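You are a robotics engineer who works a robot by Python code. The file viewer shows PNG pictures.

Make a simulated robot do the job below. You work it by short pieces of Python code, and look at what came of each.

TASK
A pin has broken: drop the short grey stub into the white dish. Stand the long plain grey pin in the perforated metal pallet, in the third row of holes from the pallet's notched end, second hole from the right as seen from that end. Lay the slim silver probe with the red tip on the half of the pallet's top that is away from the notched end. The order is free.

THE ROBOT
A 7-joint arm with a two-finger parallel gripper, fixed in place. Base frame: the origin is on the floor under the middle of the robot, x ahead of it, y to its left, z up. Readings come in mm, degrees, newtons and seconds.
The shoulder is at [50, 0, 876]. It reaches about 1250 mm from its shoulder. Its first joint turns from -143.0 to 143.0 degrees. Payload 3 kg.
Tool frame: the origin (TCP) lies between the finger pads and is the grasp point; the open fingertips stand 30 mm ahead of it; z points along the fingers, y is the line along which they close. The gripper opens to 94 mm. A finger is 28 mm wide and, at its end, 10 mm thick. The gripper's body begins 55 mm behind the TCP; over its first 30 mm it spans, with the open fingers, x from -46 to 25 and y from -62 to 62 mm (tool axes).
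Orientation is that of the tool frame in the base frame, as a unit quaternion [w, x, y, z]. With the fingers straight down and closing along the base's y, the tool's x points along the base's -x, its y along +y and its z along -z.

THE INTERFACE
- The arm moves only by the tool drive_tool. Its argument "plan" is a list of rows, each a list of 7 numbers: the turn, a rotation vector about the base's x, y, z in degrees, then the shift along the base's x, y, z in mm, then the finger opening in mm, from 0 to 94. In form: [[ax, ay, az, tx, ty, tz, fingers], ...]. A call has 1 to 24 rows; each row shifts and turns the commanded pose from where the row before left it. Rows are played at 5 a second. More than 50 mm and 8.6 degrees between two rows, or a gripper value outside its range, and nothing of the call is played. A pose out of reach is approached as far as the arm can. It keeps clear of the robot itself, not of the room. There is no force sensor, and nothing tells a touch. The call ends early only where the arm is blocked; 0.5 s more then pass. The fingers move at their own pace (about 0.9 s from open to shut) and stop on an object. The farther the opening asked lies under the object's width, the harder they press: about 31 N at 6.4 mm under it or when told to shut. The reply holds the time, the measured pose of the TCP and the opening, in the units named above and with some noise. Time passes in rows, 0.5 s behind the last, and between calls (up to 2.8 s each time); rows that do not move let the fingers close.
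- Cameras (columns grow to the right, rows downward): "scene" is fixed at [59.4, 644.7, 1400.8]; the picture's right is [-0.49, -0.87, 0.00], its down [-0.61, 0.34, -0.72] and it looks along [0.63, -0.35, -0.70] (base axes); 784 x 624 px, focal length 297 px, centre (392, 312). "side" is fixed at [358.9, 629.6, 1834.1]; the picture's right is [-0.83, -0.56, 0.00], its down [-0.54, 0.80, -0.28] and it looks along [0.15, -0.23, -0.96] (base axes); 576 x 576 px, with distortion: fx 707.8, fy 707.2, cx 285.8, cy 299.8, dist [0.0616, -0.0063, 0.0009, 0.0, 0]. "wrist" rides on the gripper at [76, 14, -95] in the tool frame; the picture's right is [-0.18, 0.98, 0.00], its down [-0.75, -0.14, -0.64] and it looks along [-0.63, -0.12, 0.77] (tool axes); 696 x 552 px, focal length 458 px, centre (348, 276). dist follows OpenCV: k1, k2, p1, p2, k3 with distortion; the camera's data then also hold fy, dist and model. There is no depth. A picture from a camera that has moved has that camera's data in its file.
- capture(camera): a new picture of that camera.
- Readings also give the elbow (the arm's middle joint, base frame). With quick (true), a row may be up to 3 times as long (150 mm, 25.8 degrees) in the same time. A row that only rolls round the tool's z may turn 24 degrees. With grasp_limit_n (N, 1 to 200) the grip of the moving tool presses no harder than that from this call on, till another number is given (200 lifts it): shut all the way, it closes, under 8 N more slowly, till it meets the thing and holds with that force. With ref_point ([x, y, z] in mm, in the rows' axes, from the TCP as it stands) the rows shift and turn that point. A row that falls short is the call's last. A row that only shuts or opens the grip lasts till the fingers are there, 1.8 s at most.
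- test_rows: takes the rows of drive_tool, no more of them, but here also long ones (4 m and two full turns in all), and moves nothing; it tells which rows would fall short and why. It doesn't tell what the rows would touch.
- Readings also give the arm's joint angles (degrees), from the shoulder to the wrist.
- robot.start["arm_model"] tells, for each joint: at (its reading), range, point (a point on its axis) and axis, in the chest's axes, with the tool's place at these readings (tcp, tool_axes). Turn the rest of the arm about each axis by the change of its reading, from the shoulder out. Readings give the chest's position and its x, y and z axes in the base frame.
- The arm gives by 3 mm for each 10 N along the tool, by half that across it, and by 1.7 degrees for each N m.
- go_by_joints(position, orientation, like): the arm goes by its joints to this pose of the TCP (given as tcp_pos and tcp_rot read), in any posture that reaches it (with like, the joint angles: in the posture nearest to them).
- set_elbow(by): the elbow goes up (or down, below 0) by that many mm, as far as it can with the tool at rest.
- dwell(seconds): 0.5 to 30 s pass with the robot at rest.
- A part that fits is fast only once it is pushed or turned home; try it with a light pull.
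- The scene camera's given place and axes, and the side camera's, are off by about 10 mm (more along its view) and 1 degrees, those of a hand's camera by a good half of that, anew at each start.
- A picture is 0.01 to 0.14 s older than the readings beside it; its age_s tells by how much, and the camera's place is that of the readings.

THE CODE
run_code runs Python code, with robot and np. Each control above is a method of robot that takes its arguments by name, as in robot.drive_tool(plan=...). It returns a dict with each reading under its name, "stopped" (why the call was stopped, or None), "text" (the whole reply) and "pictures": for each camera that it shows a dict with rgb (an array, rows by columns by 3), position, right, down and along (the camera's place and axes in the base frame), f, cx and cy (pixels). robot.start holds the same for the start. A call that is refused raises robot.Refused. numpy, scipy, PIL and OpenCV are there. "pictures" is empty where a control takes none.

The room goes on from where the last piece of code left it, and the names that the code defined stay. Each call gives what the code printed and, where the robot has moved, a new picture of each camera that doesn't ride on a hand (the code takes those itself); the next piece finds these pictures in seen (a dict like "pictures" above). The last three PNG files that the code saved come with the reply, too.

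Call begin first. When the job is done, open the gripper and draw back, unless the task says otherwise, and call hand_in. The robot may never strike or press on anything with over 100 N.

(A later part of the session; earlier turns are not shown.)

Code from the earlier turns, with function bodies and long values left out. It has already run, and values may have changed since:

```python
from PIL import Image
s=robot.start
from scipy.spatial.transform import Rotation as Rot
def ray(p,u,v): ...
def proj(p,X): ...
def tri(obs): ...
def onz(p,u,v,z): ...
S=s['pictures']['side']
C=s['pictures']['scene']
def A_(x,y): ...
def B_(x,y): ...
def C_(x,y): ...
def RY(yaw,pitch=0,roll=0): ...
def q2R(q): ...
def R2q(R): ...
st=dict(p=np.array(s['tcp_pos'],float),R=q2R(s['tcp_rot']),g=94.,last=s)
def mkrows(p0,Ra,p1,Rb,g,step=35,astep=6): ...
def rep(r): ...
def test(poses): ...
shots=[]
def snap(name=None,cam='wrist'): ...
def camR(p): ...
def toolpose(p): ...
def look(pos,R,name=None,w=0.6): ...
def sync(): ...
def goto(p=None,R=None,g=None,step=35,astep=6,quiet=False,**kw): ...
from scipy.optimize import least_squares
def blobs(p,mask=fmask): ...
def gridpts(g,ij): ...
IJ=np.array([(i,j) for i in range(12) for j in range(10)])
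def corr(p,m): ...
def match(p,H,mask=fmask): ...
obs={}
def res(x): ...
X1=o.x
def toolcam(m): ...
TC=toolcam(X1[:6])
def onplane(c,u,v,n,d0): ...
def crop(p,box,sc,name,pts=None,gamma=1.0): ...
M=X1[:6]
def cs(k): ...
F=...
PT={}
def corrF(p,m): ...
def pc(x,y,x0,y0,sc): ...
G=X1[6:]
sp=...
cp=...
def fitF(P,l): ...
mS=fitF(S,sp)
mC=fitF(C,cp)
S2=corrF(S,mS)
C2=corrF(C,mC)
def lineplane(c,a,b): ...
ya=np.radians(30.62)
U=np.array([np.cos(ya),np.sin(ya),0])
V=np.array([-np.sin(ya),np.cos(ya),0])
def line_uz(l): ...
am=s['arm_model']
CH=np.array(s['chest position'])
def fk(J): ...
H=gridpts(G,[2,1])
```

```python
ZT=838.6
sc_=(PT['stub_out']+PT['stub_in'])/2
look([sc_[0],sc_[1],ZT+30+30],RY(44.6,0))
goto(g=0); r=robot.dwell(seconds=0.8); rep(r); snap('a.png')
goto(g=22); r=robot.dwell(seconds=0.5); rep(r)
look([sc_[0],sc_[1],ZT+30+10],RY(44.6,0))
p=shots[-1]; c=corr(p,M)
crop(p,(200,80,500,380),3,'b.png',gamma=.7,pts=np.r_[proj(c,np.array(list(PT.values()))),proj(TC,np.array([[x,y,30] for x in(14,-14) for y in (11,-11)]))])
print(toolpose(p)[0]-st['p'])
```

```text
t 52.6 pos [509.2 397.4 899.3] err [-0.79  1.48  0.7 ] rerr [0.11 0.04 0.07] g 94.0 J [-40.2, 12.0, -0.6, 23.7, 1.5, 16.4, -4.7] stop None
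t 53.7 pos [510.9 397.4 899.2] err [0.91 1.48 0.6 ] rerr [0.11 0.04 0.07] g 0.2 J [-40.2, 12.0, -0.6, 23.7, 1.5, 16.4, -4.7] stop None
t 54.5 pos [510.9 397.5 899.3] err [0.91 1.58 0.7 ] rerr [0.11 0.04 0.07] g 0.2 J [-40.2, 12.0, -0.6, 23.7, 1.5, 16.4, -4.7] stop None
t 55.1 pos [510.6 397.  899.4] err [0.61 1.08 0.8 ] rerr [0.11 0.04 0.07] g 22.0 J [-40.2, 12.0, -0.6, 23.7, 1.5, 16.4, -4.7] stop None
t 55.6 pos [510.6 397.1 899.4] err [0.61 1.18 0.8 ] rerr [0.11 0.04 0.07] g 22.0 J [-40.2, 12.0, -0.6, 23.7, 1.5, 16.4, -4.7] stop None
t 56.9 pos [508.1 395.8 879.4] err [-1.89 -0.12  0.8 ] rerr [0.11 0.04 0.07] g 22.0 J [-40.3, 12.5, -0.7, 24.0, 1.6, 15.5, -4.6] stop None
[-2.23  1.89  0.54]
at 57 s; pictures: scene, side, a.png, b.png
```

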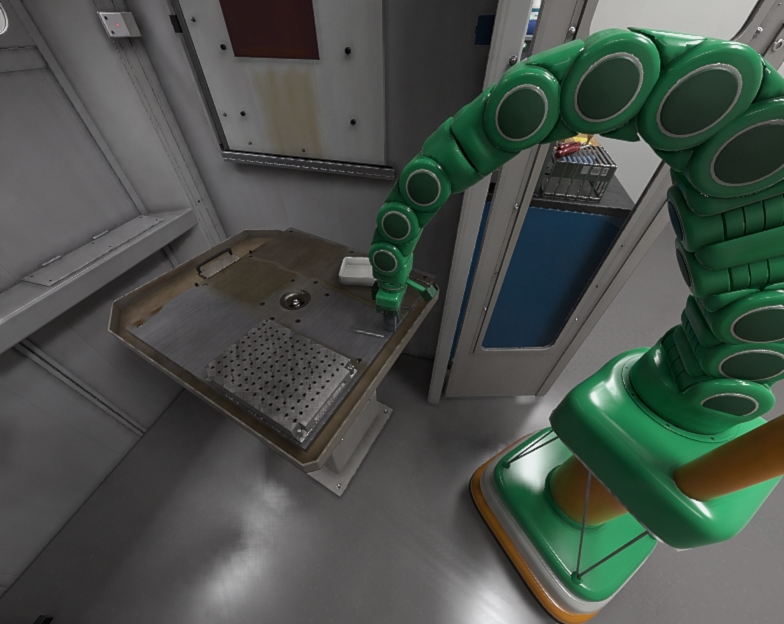

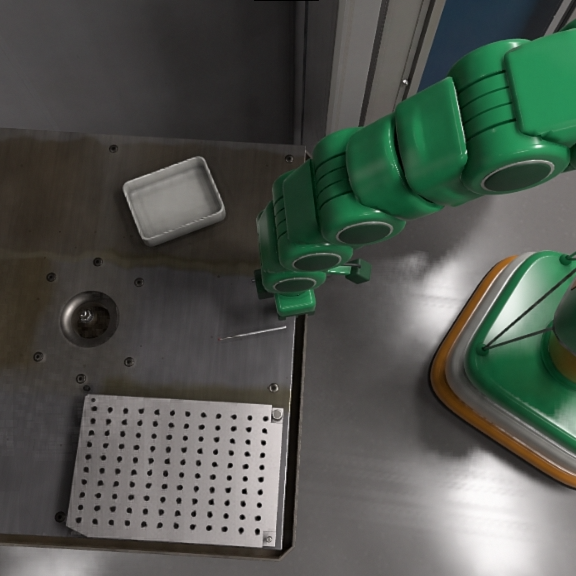

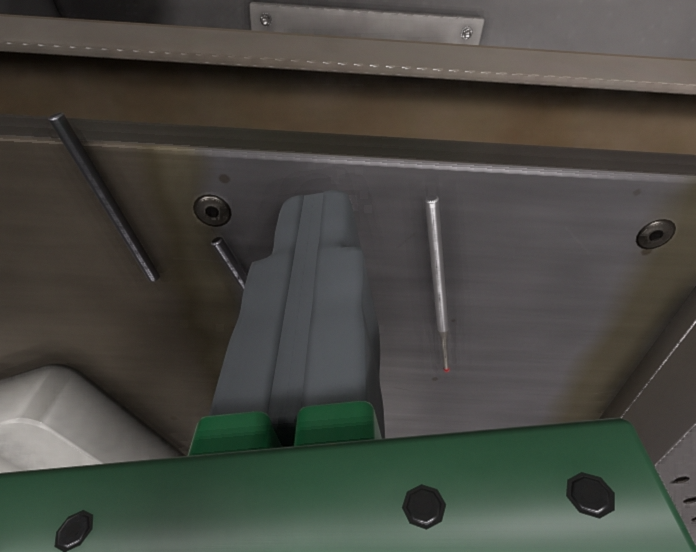

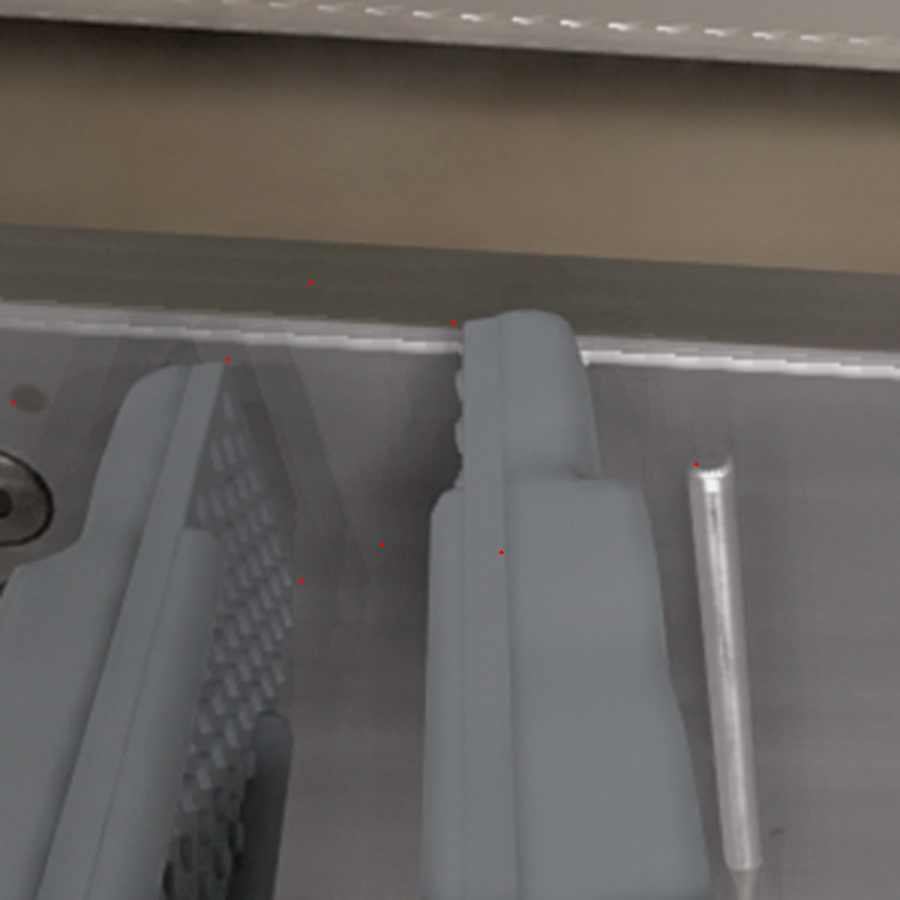

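```python
print(len(shots))
Image.fromarray(np.hstack([shots[16]['rgb'],shots[18]['rgb']])).save('a.png')
goto([sc_[0],sc_[1],ZT+30+50],quiet=True)
goto(g=94,quiet=True)
look([545,385,925],RY(44.6,-15),'b.png')
```

```text
19
t 60.2 pos [544.7 386.6 926.8] err [-0.3  1.6  1.8] rerr [ 0.08 -0.05 -0.01] g 93.3 J [-37.6, 15.1, -0.9, 17.4, -0.2, 26.6, -5.8] stop None
at 60 s; pictures: scene, side, a.png, b.png
```

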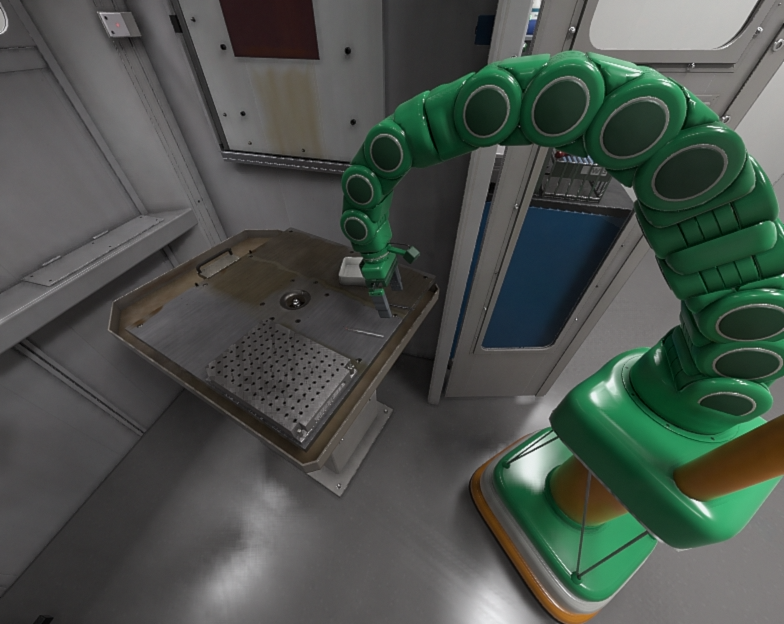

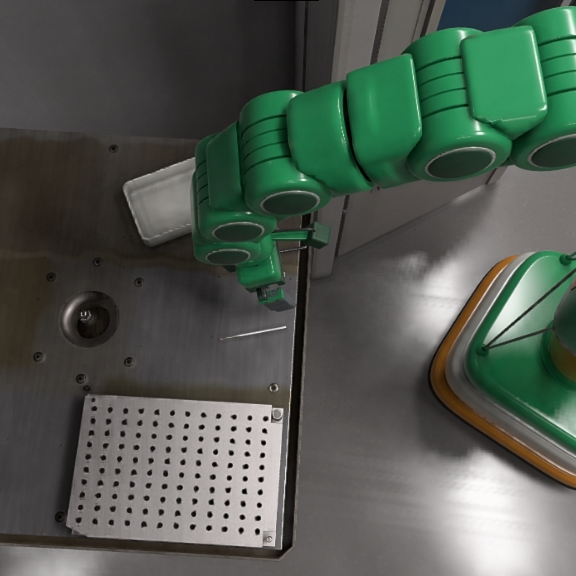

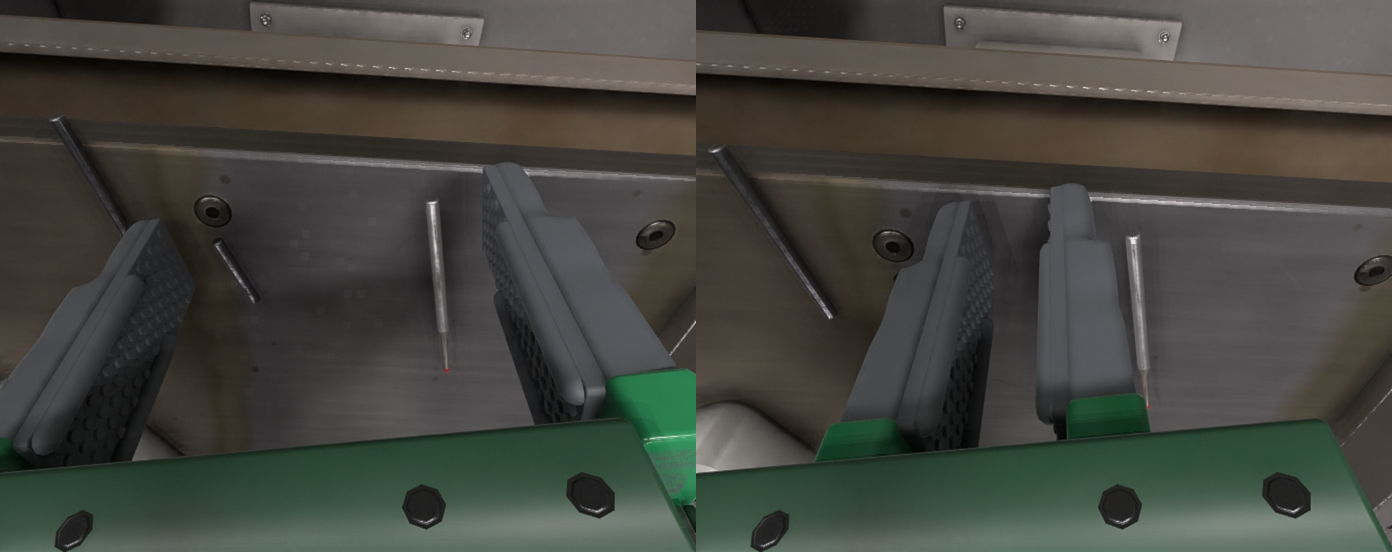

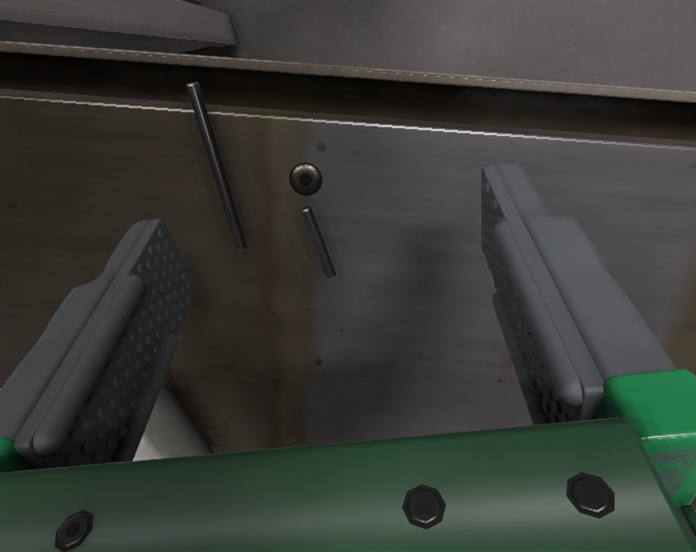

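```python
for a,b in (((217,241),(306,209)),((256,300),(331.5,276))):
    print(tri([(cs(16),*a),(cs(19),*b)]), onz(cs(16),*a,841.1), onz(cs(19),*b,841.1))
for n,a,b in (('pin_out',(57,119),(192,83.5)),('bolt',(212,211),(305.5,179)),('spot1',(225,179.5),(321,147))):
    print(n,PT[n],onz(cs(16),*a,PT[n][2]), onz(cs(19),*b,PT[n][2]))
so=onz(cs(19),306,209,841.1); si=onz(cs(19),331.5,276,841.1)
d=si-so; ys=np.degrees(np.arctan2(d[1],d[0])); print(ys,np.linalg.norm(d))
sc_=(so+si)/2
goto([sc_[0],sc_[1],ZT+30+35],RY(ys,0),g=24,quiet=True)
p=look([sc_[0],sc_[1],ZT+30+12],RY(ys,0),'a.png'); c=corr(p,M)
crop(p,(200,80,500,380),3,'b.png',gamma=.7,pts=np.r_[proj(c,np.array(list(PT.values())+[so,si])),proj(TC,np.array([[x,y,30] for x in(14,-14) for y in (12,-12)]))])
print(toolpose(p)[0]-st['p'])
```

```text
(array([554.84, 375.18, 838.77]), [0.29271341594741906, 0.292713415947533]) [553.01 374.66 841.1 ] [554.02 375.36 841.1 ]
(array([575.43, 402.1 , 837.99]), [0.2659293462816657, 0.2659293462817181]) [572.55 400.96 841.1 ] [574.01 401.78 841.1 ]
pin_out [537.67 311.42 841.  ] [537.17 313.07 841.  ] [537.26 312.32 841.  ]
bolt [544.1  367.07 838.66] [543.21 367.85 838.66] [543.88 368.32 838.66]
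spot1 [529.43 365.26 838.67] [528.44 366.52 838.67] [529.07 366.52 838.67]
52.89015760686364 33.135929190780786
t 62.5 pos [562.2 388.2 881.3] err [-1.81 -0.37  0.7 ] rerr [-0.21 -0.1   0.24] g 24.7 J [-37.9, 13.9, 0.8, 21.6, -1.6, 17.3, -15.2] stop None
[-0.26 -0.53  1.16]
at 62 s; pictures: scene, side, a.png, b.png
```

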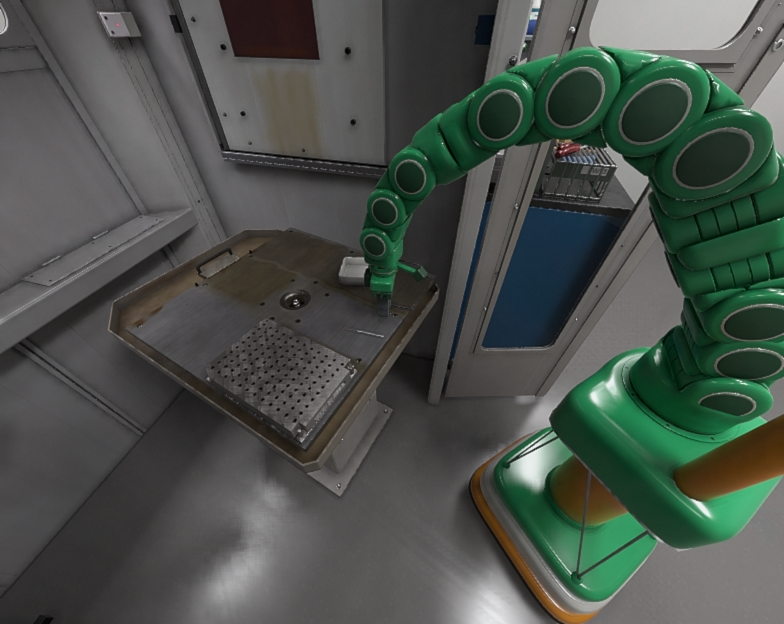

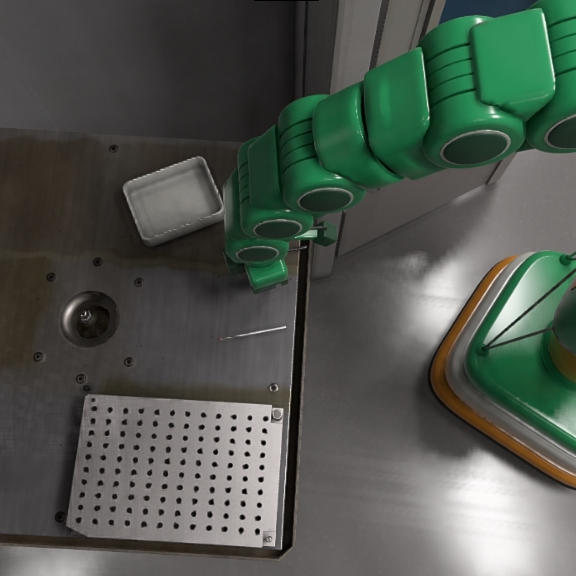

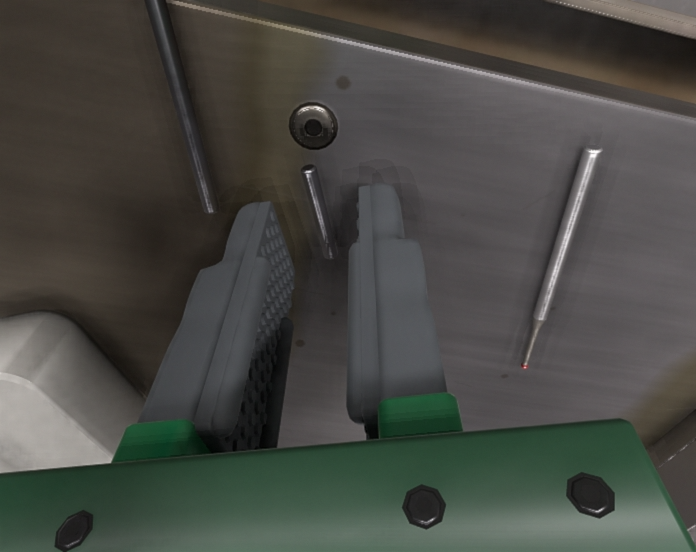

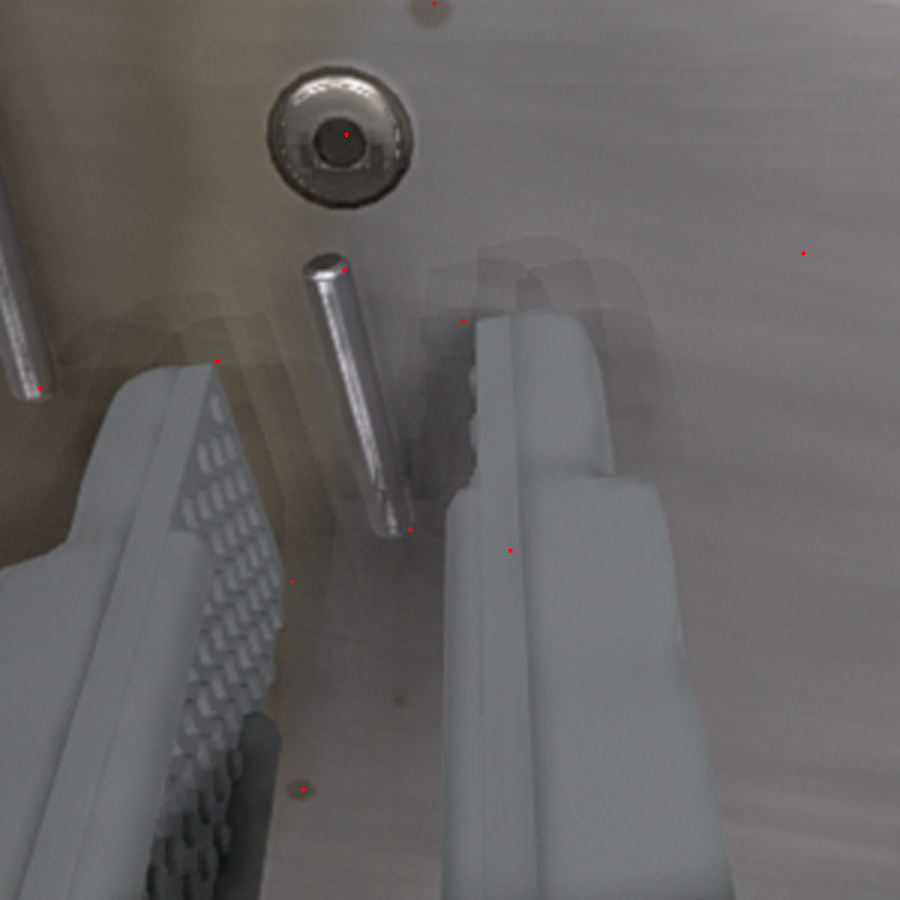

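```python
def centroid(p,u,v,r=6,mode='dark'):
    rgb=p['rgb'].astype(float)
    for it in range(3):
        x0,y0=int(round(u))-r,int(round(v))-r
        w=rgb[y0:y0+2*r+1,x0:x0+2*r+1]
        if mode=='dark':
            g=w[...,2]; bg=np.median(np.r_[g[0],g[-1],g[:,0],g[:,-1]]); g=np.clip(bg-g,0,None); g=np.clip(g-.35*g.max(),0,None)
        else:
            g=np.clip(w[...,0]-w[...,1]-25,0,None)
        yy,xx=np.mgrid[:2*r+1,:2*r+1]; u=x0+(g*xx).sum()/g.sum(); v=y0+(g*yy).sum()/g.sum()
    return (u,v)
FF={n:dict(F[n]) for n in ('pin_out','pin_in','probe_end','probe_tip','spot1','spot2','bolt')}
FF['spot1'].update({16:(225,179.5),19:(321,147),20:(343.5,83)})
FF['spot2'].update({16:(255.5,369.5),19:(319,362),20:(300,343)})
FF['probe_tip'].update({16:(446,370),20:(524,366.5)})
FF['probe_end'].update({16:(432.5,201),20:(592.5,151)})
FF['pin_in'].update({19:(239.5,248.5),20:(210,210.5)})
FF['pin_out'].update({16:(57,119),19:(192,83.5)})
FF['bolt'].update({16:(212,211),19:(305.5,179),20:(313,125.5)})
FF['spot3']={3:(417,349),4:(255,292.5),5:(234,276.5),7:(73,225),15:(662.5,194),16:(435,379),19:(500,381),20:(504.5,376)}
FF['bolt2']={2:(675.5,196),3:(589.5,169),4:(388,122.5),5:(319.5,70),7:(170.5,34),8:(150,72),9:(147.5,80),10:(221.5,164.5),11:(430.5,46.5),12:(533.5,131.5),16:(656,234)}
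for n in ('spot1','spot2','spot3'):
    for k,uv in FF[n].items(): FF[n][k]=centroid(shots[k],*uv,r=9 if n=='spot1' else 6)
for k,uv in FF['probe_tip'].items(): FF['probe_tip'][k]=centroid(shots[k],*uv,r=6,mode='red')
names=list(FF); views=sorted(set(obs)|{k for d in FF.values() for k in d})
X0={n:tri([(cs(k),*uv) for k,uv in d.items()])[0] for n,d in FF.items()}
def vcam(k,m,dl):
    p=shots[k]; P,R=toolpose(p); dR=Rot.from_rotvec(dl[3:],degrees=True).as_matrix()
    Rc=dR@camR(p); q=dict(p); q.update(position=P+dl[:3]+dR@(p['position']-P),right=Rc[:,0],down=Rc[:,1],along=Rc[:,2])
    return corr(q,m)
def unpack(x):
    return x[:6],x[6:12],dict(zip(names,x[12:12+3*len(names)].reshape(-1,3))),dict(zip(views,x[12+3*len(names):].reshape(-1,6)))
def resB(x):
    m,g,P,D=unpack(x); cams={k:vcam(k,m,D[k]) for k in views}; out=[]
    for k,(ij,uv) in obs.items(): out.append((proj(cams[k],gridpts(g,ij))-uv).ravel()/0.45)
    for n,d in FF.items():
        for k,uv in d.items(): out.append((proj(cams[k],P[n])-uv)/(0.35 if n[:4]=='spot' or n=='probe_tip' else 0.8))
    for k in views: out.append(np.r_[D[k][:3]/0.7,D[k][3:]/0.1])
    out.append(np.array([P['spot1'][2]-P['spot2'][2],P['spot1'][2]-P['spot3'][2],P['pin_in'][2]-P['pin_out'][2]])/0.05)
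    return np.concatenate(out)
x0=np.r_[M,G,np.concatenate([X0[n] for n in names]),np.zeros(6*len(views))]
o=least_squares(resB,x0,loss='soft_l1',max_nfev=30)
M2,G2,P2,D2=unpack(o.x); print(M2,G2,np.sqrt(np.mean(o.fun**2)))
for n in names: print(n,P2[n])
for k in views: print(k,D2[k], toolpose(shots[k])[0]+D2[k][:3]-shots[k]['cmd'][0])
TC2=toolcam(M2); print(TC2['position'])
for x in (14,-14):
    for y in (-47,47): print(x,y,proj(TC2,[x,y,30]))
print('tip above table',toolpose(shots[20])[0][2]+D2[20][2]-30-P2['spot1'][2], np.linalg.norm(P2['pin_in']-P2['pin_out']))
```

```text
[ 8.46 -7.04  3.87 -0.02 -0.53 -0.34] [439.   559.17 879.7   30.69  21.04  15.95] 0.7640490353171558
pin_out [537.99 311.35 842.38]
pin_in [587.33 360.2  842.38]
probe_end [493.5  430.95 842.48]
probe_tip [563.11 500.12 842.42]
spot1 [529.71 365.29 839.31]
spot2 [620.61 422.19 839.3 ]
bolt [544.46 367.15 839.56]
spot3 [574.66 502.96 839.31]
bolt2 [457.36 513.72 839.53]
2 [ 0.74 -1.25 -0.14 -0.03 -0.   -0.02] [ 1.77 -1.12 -0.85]
3 [ 0.58  0.83  0.69 -0.02 -0.02  0.07] [ 0.37 -0.43  0.28]
4 [-0.17 -0.01 -0.54  0.05 -0.01 -0.01] [ 27.49 -72.22 -18.95]
5 [ 0.41 -0.   -0.32  0.04  0.04 -0.08] [ 25.65 -72.73 -18.91]
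7 [-0.53 -0.18  0.72  0.01 -0.01  0.06] [-0.1   1.59  1.03]
8 [-0.29  0.45  0.66 -0.    0.13 -0.04] [ 0.55  0.72 -0.25]
9 [ 0.23  0.2   0.53  0.02  0.12 -0.04] [ 1.36  0.18 -0.32]
10 [-0.23 -0.54  0.44 -0.02  0.    0.03] [-0.08  0.72 -0.14]
11 [ 0.17  0.42 -1.23  0.09  0.11  0.01] [-0.78  0.2  -0.67]
12 [ 0.52 -0.39 -0.34  0.04  0.01 -0.01] [-0.24  0.27 -0.22]
13 [-0.27 -0.03 -0.05  0.01 -0.    0.02] [-0.38 -0.7   1.03]
14 [-0.91  0.28  0.07  0.03 -0.    0.13] [-0.7   0.61  0.1 ]
15 [-0.32  1.09 -0.36  0.02  0.02 -0.  ] [-0.77  0.15  1.12]
16 [ 0.06 -0.69  0.71 -0.02 -0.04  0.05] [-0.19  0.97  1.16]
19 [ 0.54 -1.08 -1.01 -0.01  0.   -0.08] [-0.99  0.35  1.39]
20 [-0.57  0.43 -0.12 -0.04 -0.   -0.04] [-0.83 -0.1   1.04]
[ 77.31  23.1  -87.42]
14 -47 [163.03 215.83]
14 47 [479.54 164.26]
-14 -47 [199.07 284.54]
-14 47 [479.91 244.91]
tip above table 12.329318401058003 69.43403897284084
at 62 s; pictures: none, as the robot has not moved
```

```python
fo=[(-1,94.0,(160.5,218.6)),(1,94.0,(483.3,166.4)),(-1,22.0,(274.0,200.3)),(1,22.0,(354.2,186.6)),(-1,24.7,(269.9,200.7)),(1,24.7,(358.2,186.0))]
for T in (TC,TC2):
    f=lambda x:np.concatenate([proj(T,[x[0],x[1]+sg*(w/2+x[3]),x[2]])-uv for sg,w,uv in fo])
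    oo=least_squares(f,[14,0,30,0.5]); print(oo.x,oo.fun)
def resC(x):
    T=toolcam(x[:6]); e=x[-1]
    return np.r_[resB(x[:-3]),np.concatenate([proj(T,[x[-3],sg*(w/2+e),x[-2]])-uv for sg,w,uv in fo])/0.3,(x[-3]-14)/0.3,(x[-2]-30)/0.2]
o2=least_squares(resC,np.r_[o.x,14,30,.5],loss='soft_l1',max_nfev=30)
M2,G2,P2,D2=unpack(o2.x[:-3]); print(M2,G2,o2.x[-3:],np.sqrt(np.mean(o2.fun**2)),o2.fun[-14:])
for n in names: print(n,P2[n])
TC2=toolcam(M2); print(TC2['position'])
print('tip above table',toolpose(shots[20])[0][2]+D2[20][2]-30-P2['spot1'][2], np.linalg.norm(P2['pin_in']-P2['pin_out']))
c=vcam(20,M2,D2[20]); ZT=P2['spot1'][2]
so=onz(c,308.3,169,ZT+2.5); si=onz(c,330.5,256,ZT+2.5)
P,R=toolpose(shots[20]); P=P+D2[20][:3]; R=Rot.from_rotvec(D2[20][3:],degrees=True).as_matrix()@R
print(R.T@(so-P),R.T@(si-P), R[:,2])
```

```text
[13.02  0.02 31.48  0.85] [-0.54  0.18 -0.58 -0.49  0.42 -0.27 -0.02  0.36  0.08  0.05  0.64  0.2 ]
[13.63 -0.13 29.33  0.85] [-0.67 -0.04 -0.61 -0.24  0.45 -0.35  0.03  0.41  0.11 -0.03  0.69  0.25]
[ 8.64 -7.69  4.26 -0.03 -0.57 -0.32] [438.83 559.14 878.92  30.65  21.05  15.96] [13.88 29.98  0.86] 0.774109185671871 [-2.5   0.13 -1.73 -1.27  1.17 -1.1   0.12  1.19  0.04 -0.02  2.31  0.66 -0.4  -0.11]
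pin_out [537.68 311.11 841.64]
pin_in [587.09 359.96 841.64]
probe_end [493.26 430.81 841.72]
probe_tip [562.95 499.96 841.67]
spot1 [529.44 365.09 838.56]
spot2 [620.45 421.96 838.55]
bolt [544.19 366.95 838.82]
spot3 [574.51 502.79 838.56]
bolt2 [457.16 513.65 838.74]
[ 77.52  23.32 -86.71]
tip above table 13.093754658444027 69.47775839924773
[16.59 -1.82 40.64] [-17.07  -2.15  40.55] [ 0. -0. -1.]
at 62 s; pictures: none, as the robot has not moved
```

```python
def cam(p): return corr(p,M2)
def pnp(p,pts,sig=0.4,prior=(1.0,0.1)):
    # pts: list of (X,uv); returns corrected cam, tool pos, tool R
    shots.append(p); k=len(shots)-1
    f=lambda dl:np.r_[np.concatenate([(proj(vcam(k,M2,dl),X)-uv).ravel() for X,uv in pts])/sig,dl[:3]/prior[0],dl[3:]/prior[1]]
    oo=least_squares(f,np.zeros(6),loss='soft_l1'); c=vcam(k,M2,oo.x); shots.pop()
    P,R=toolpose(p); return c,P+oo.x[:3],Rot.from_rotvec(oo.x[3:],degrees=True).as_matrix()@R,np.sqrt(np.mean(oo.fun[:-6]**2))*sig
def autofeat(p,which):
    c=cam(p); out=[]
    for n in which:
        uv=proj(c,P2[n])
        out.append((P2[n],np.array(centroid(p,*uv,r=11 if n=='spot1' else 7,mode='red' if n=='probe_tip' else 'dark'))))
    return out
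base=st['p']+st['R'][:,1]*-2.0
for dz in (6,9,10.5):
    p=look(base-[0,0,dz],st['R'])
    c,P,R,e=pnp(p,autofeat(p,['spot1','spot2','spot3','probe_tip']))
    print(dz,'tip h',P[2]-30-ZT,'e',e,'stub',R.T@(so-P),R.T@(si-P))
Image.fromarray(p['rgb']).save('a.png')
crop(p,(200,120,450,380),4,'b.png',gamma=.7,pts=proj(c,np.array([so,si]+list(P2.values()))))
```

```text
t 63.7 pos [564.2 388.6 877. ] err [-1.41  1.24  2.4 ] rerr [-0.21 -0.1   0.24] g 24.7 J [-37.9, 14.1, 0.8, 21.6, -1.6, 17.1, -15.3] stop None
6 tip h 7.7494519901266585 e 0.16674053848960035 stub [16.86 -0.81 35.29] [-16.8   -1.15  35.22]
t 64.7 pos [565.  387.5 873.1] err [-0.61  0.14  1.5 ] rerr [-0.21 -0.1   0.24] g 24.7 J [-37.8, 14.1, 0.8, 21.7, -1.7, 16.9, -15.3] stop None
9 tip h 4.330027143506754 e 0.17551998654726228 stub [15.88 -0.65 31.86] [-17.78  -0.98  31.81]
t 66.0 pos [563.3 388.  871.9] err [-2.31  0.64  1.8 ] rerr [-0.21 -0.1   0.24] g 24.7 J [-37.8, 14.2, 0.8, 21.7, -1.7, 16.8, -15.3] stop None
10.5 tip h 2.4802529082940055 e 0.166015820678178 stub [16.05 -0.57 30.02] [-17.61  -0.92  29.94]
at 66 s; pictures: scene, side, a.png, b.png
```

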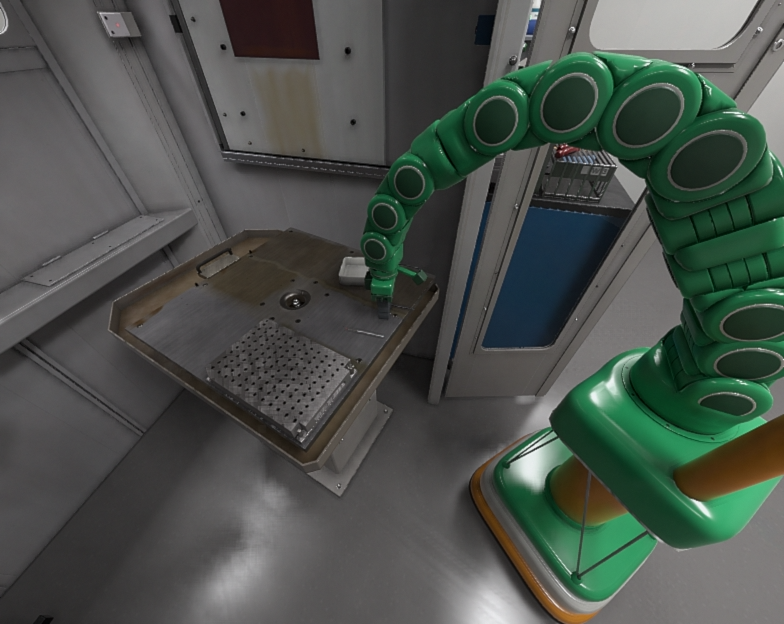

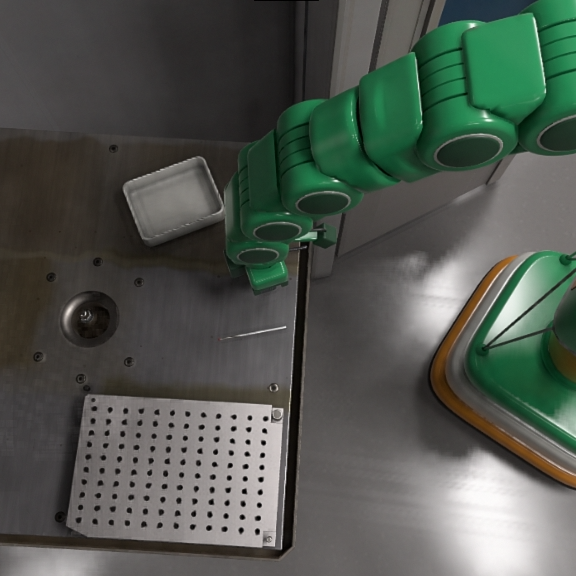

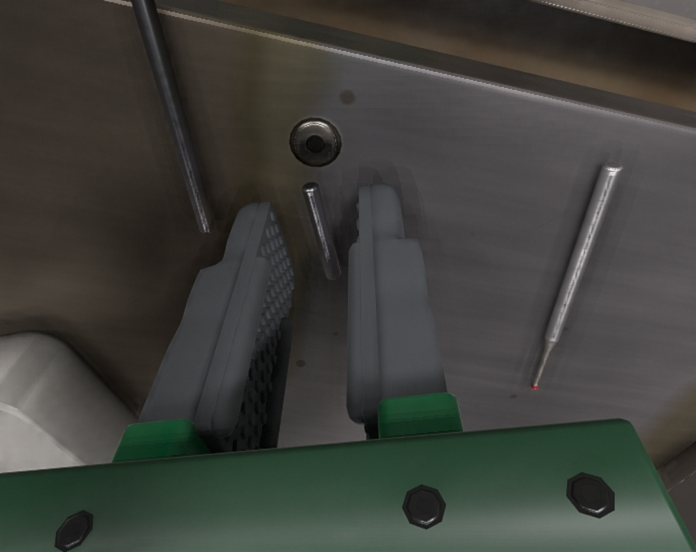

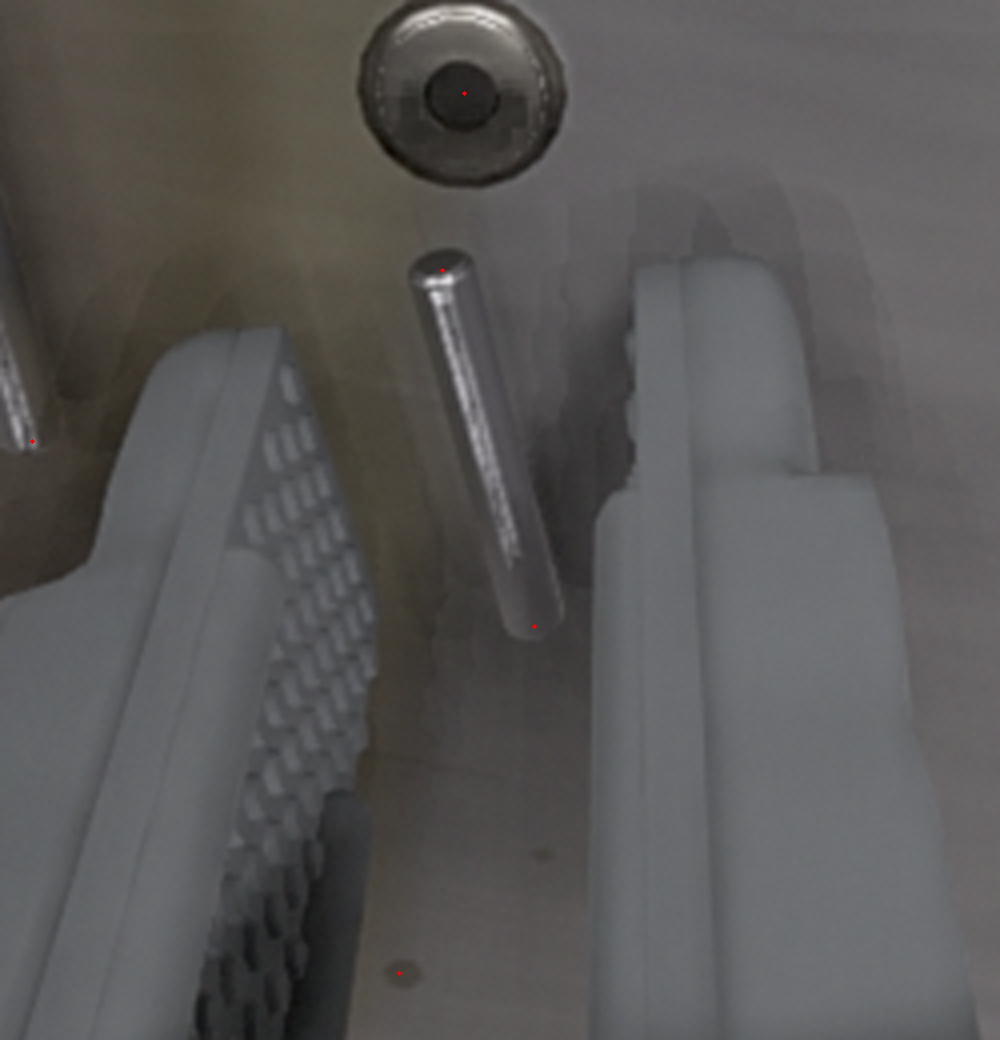

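```python
base=base+st['R'][:,1]*-0.6
for dz in (11.5,12.2,12.8):
    p=look(base-[0,0,dz],st['R'])
    c,P,R,e=pnp(p,autofeat(p,['spot1','spot2','spot3','probe_tip']))
    print(dz,'tip h',P[2]-30-ZT,'e',e,'stub',R.T@(so-P),R.T@(si-P))
crop(p,(200,120,450,380),4,'b.png',gamma=.7,pts=proj(c,np.array([so,si]+list(P2.values()))));
```

```text
t 67.0 pos [564.  387.3 869.4] err [-2.09  0.3   0.3 ] rerr [-0.21 -0.1   0.24] g 24.4 J [-37.8, 14.2, 0.8, 21.7, -1.7, 16.8, -15.4] stop None
11.5 tip h 1.3500352866293497 e 0.1045461394066467 stub [16.32  0.46 28.87] [-17.34   0.1   28.83]
t 68.1 pos [565.2 388.2 869.1] err [-0.89  1.2   0.7 ] rerr [-0.15  0.05  0.34] g 24.2 J [-37.8, 14.3, 0.8, 21.7, -1.7, 16.8, -15.4] stop None
12.2 tip h 1.361943736782905 e 0.2097847977793529 stub [17.29  0.29 28.88] [-16.37  -0.06  28.84]
t 69.1 pos [565.2 388.2 869.1] err [-0.89  1.2   1.3 ] rerr [0.   0.   0.34] g 24.2 J [-37.8, 14.3, 0.9, 21.7, -1.7, 16.8, -15.4] stop None
12.8 tip h 1.295960434723952 e 0.1902553046245878 stub [17.36  0.32 28.8 ] [-16.3   -0.04  28.79]
at 69 s; pictures: scene, side, b.png
```

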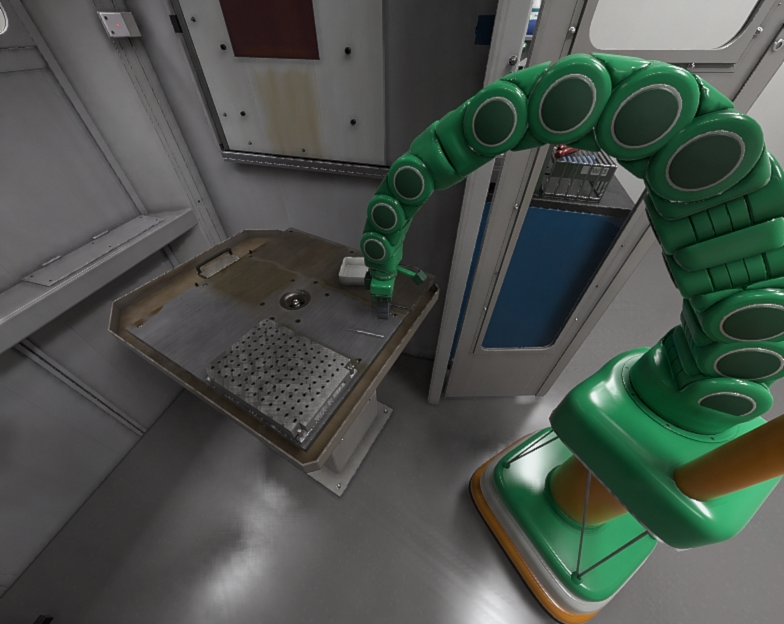

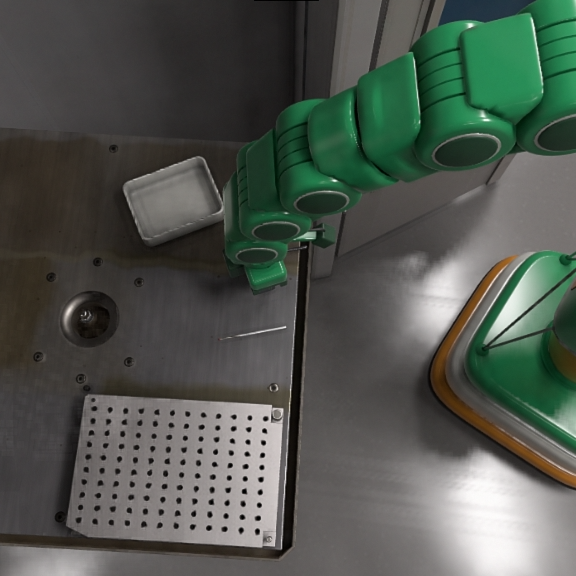

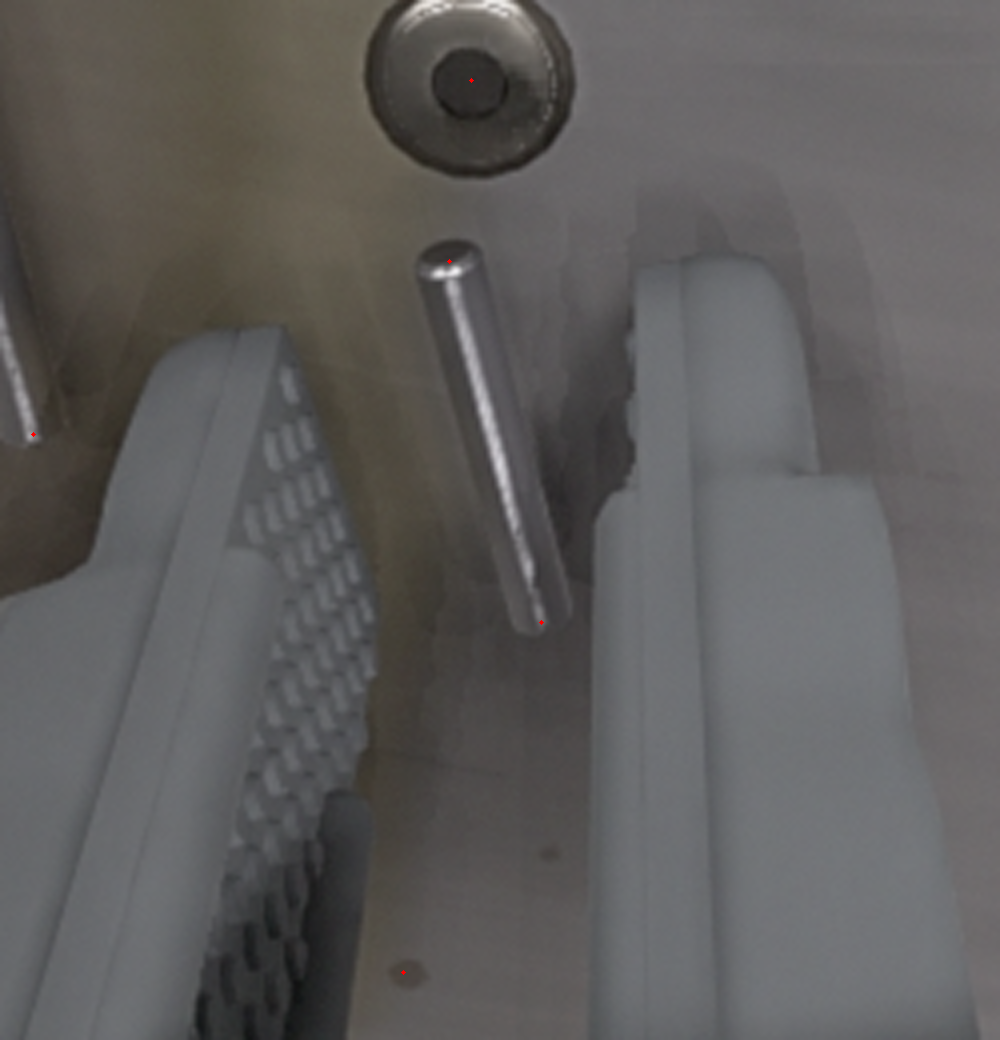

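```python
p=look(base-[0,0,11.2],st['R'])
c,P,R,e=pnp(p,autofeat(p,['spot1','spot2','spot3','probe_tip'])); print('tip h',P[2]-30-ZT)
goto(g=10); 
goto(g=0,grasp_limit_n=12); r=robot.dwell(seconds=0.8); rep(r)
p1=snap()
goto(st['p']+[0,0,15],step=8); r=robot.dwell(seconds=0.5); rep(r)
p2=snap()
Image.fromarray(np.hstack([crop(q,(220,110,420,330),3,None,gamma=.7) for q in (p1,p2)])).save('a.png')
```

```text
t 70.3 pos [564.8 389.2 872. ] err [-1.29  2.2   2.6 ] rerr [-0.1  -0.05  0.09] g 24.2 J [-37.8, 14.3, 0.8, 21.7, -1.6, 16.9, -15.3] stop None
tip h 1.9055664702859758
t 70.9 pos [564.9 389.2 871.7] err [-1.19  2.2   2.3 ] rerr [-0.1  -0.05  0.09] g 10.5 J [-37.8, 14.3, 0.8, 21.7, -1.6, 16.9, -15.3] stop None
t 72.1 pos [564.8 388.9 871.6] err [-1.29  1.9   2.2 ] rerr [-0.1  -0.05  0.09] g 4.0 J [-37.8, 14.3, 0.8, 21.7, -1.6, 16.9, -15.3] stop None
t 72.9 pos [564.8 388.9 871.6] err [-1.29  1.9   2.2 ] rerr [-0.1  -0.05  0.09] g 4.0 J [-37.8, 14.3, 0.8, 21.7, -1.6, 16.9, -15.3] stop None
t 73.8 pos [564.6 389.1 885.3] err [-1.49  2.1   0.9 ] rerr [-0.1  -0.05  0.09] g 4.0 J [-37.8, 13.9, 0.8, 21.5, -1.6, 17.4, -15.3] stop None
t 74.3 pos [564.8 387.8 885.6] err [-1.29  0.8   1.2 ] rerr [-0.1  -0.05  0.09] g 4.0 J [-37.8, 13.9, 0.8, 21.5, -1.6, 17.4, -15.4] stop None
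at 74 s; pictures: scene, side, a.png
```

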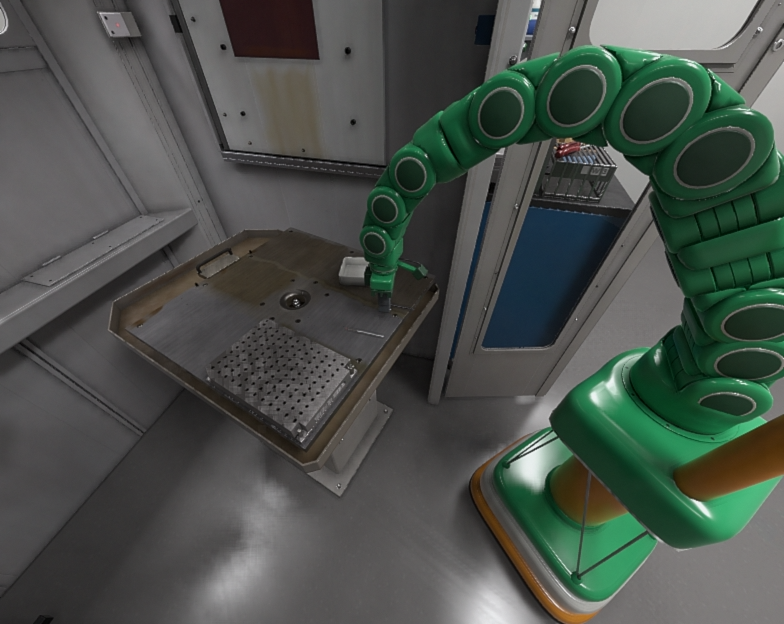

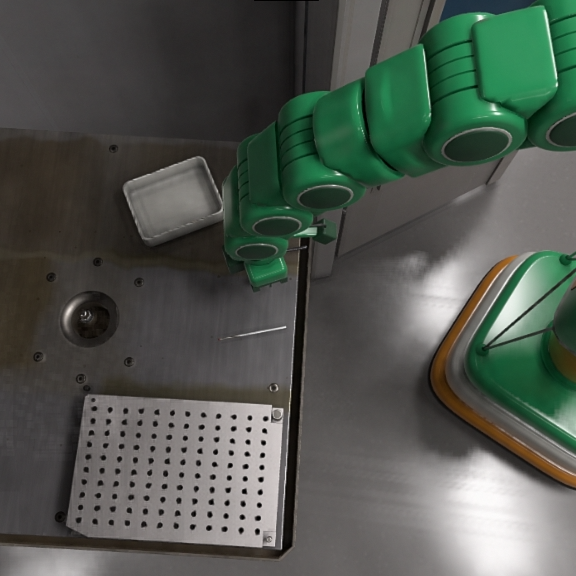

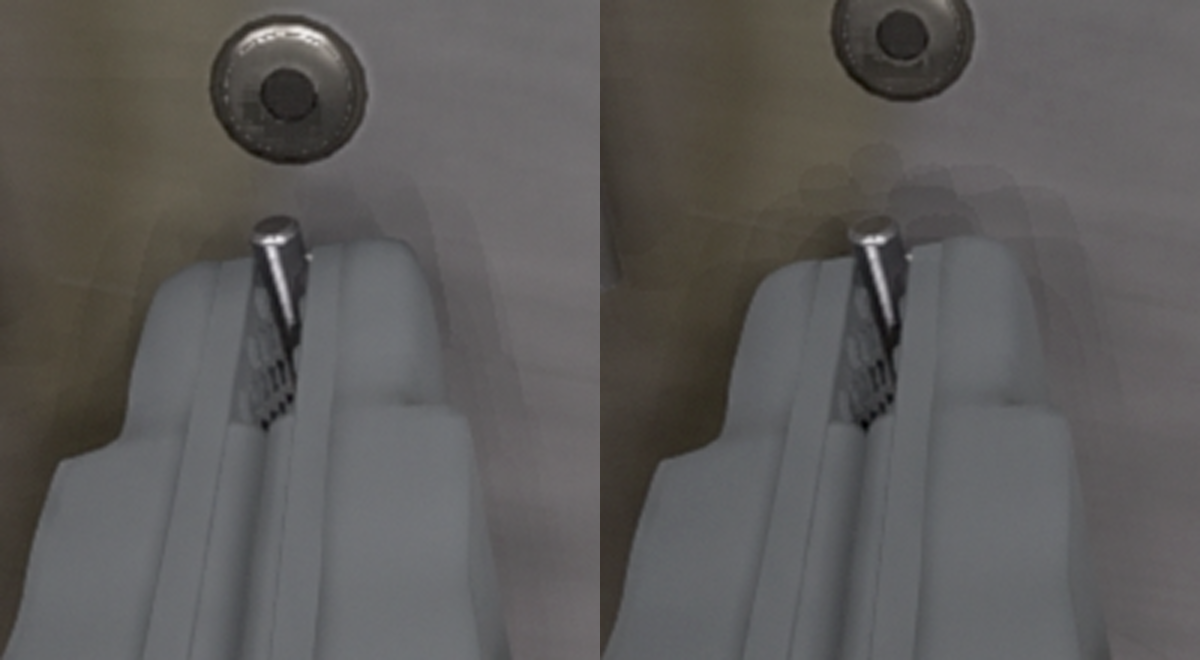

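```python
goto([st['p'][0],st['p'][1],945],step=20)
p=look([728,366,945],RY(55,3),'a.png')
print(p['read']['elbow'])
c=cam(p)
```

```text
t 75.4 pos [565.5 388.7 946.2] err [-0.59  1.7   1.2 ] rerr [-0.1  -0.05  0.09] g 4.0 J [-37.7, 12.5, 0.7, 20.5, -1.4, 20.1, -15.5] stop None
t 77.4 pos [724.7 365.2 945.4] err [-3.3 -0.8  0.4] rerr [ 0.03 -0.09  0.08] g 4.0 J [-33.4, 18.0, 4.1, 12.2, -3.6, 24.8, -27.5] stop None
[499.8, 237.7, 1297.5]
at 77 s; pictures: scene, side, a.png
```

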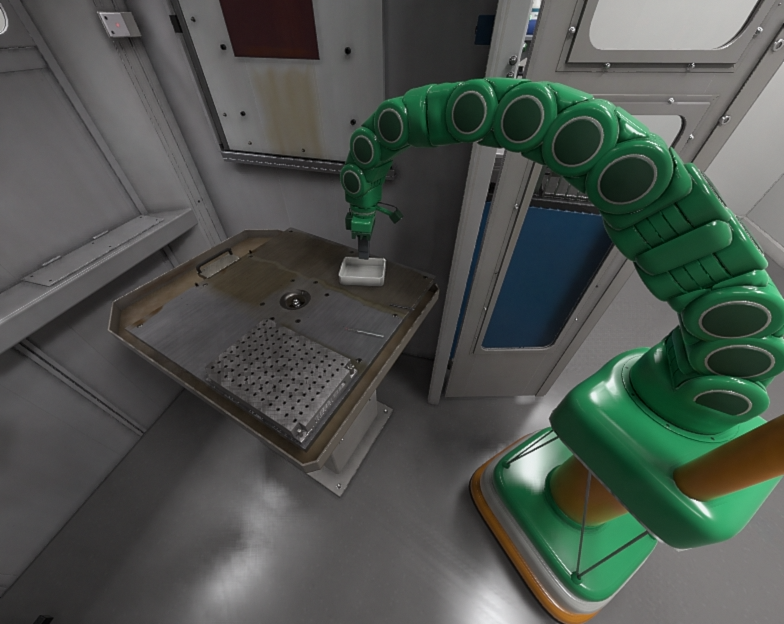

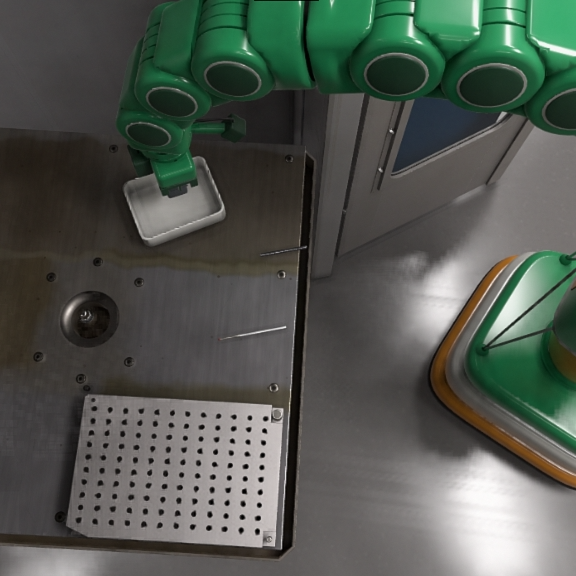

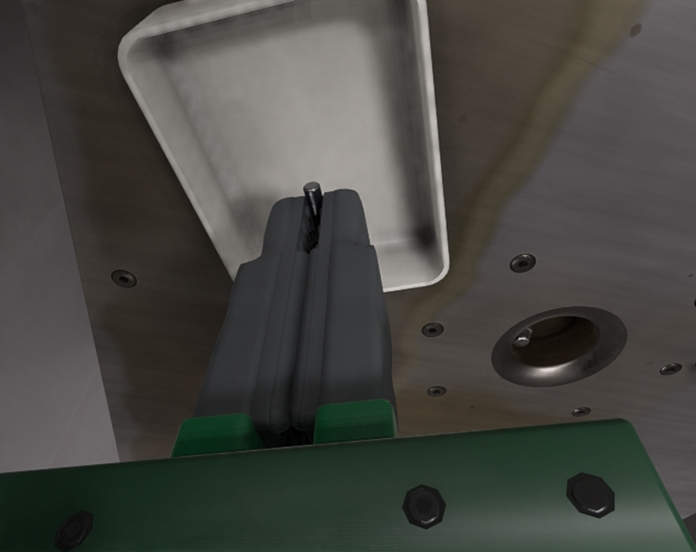

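```python
for uv in ((122,52),(445,278)): print(onz(c,*uv,875))
goto([735,368,884],RY(55,0),step=15)
goto(g=18); robot.dwell(seconds=1.0); snap('a.png')
goto([735,368,960],step=20)
goto(g=60,quiet=True)
p=look([700,380,970],RY(50,0),'b.png')
```

```text
[744.39 291.89 875.  ]
[733.06 444.06 875.  ]
t 78.8 pos [733.1 367.8 885.1] err [-1.9 -0.2  1.1] rerr [ 0.16 -0.3   0.03] g 4.0 J [-33.1, 20.1, 3.5, 11.5, -3.7, 24.4, -27.1] stop None
t 79.5 pos [733.2 367.9 884.8] err [-1.8 -0.1  0.8] rerr [ 0.21 -0.41  0.03] g 18.0 J [-33.1, 20.1, 3.5, 11.5, -3.7, 24.4, -27.1] stop None
t 81.8 pos [734.2 367.6 959.4] err [-0.8 -0.4 -0.6] rerr [ 0.16 -0.31 -0.08] g 18.0 J [-32.6, 19.0, 3.0, 9.9, -3.3, 27.7, -27.1] stop None
t 84.0 pos [697.5 380.  972. ] err [-2.5  0.   2. ] rerr [0.06 0.15 0.16] g 59.9 J [-33.6, 17.4, 2.3, 11.8, -2.8, 26.8, -19.8] stop None
at 84 s; pictures: scene, side, a.png, b.png
```

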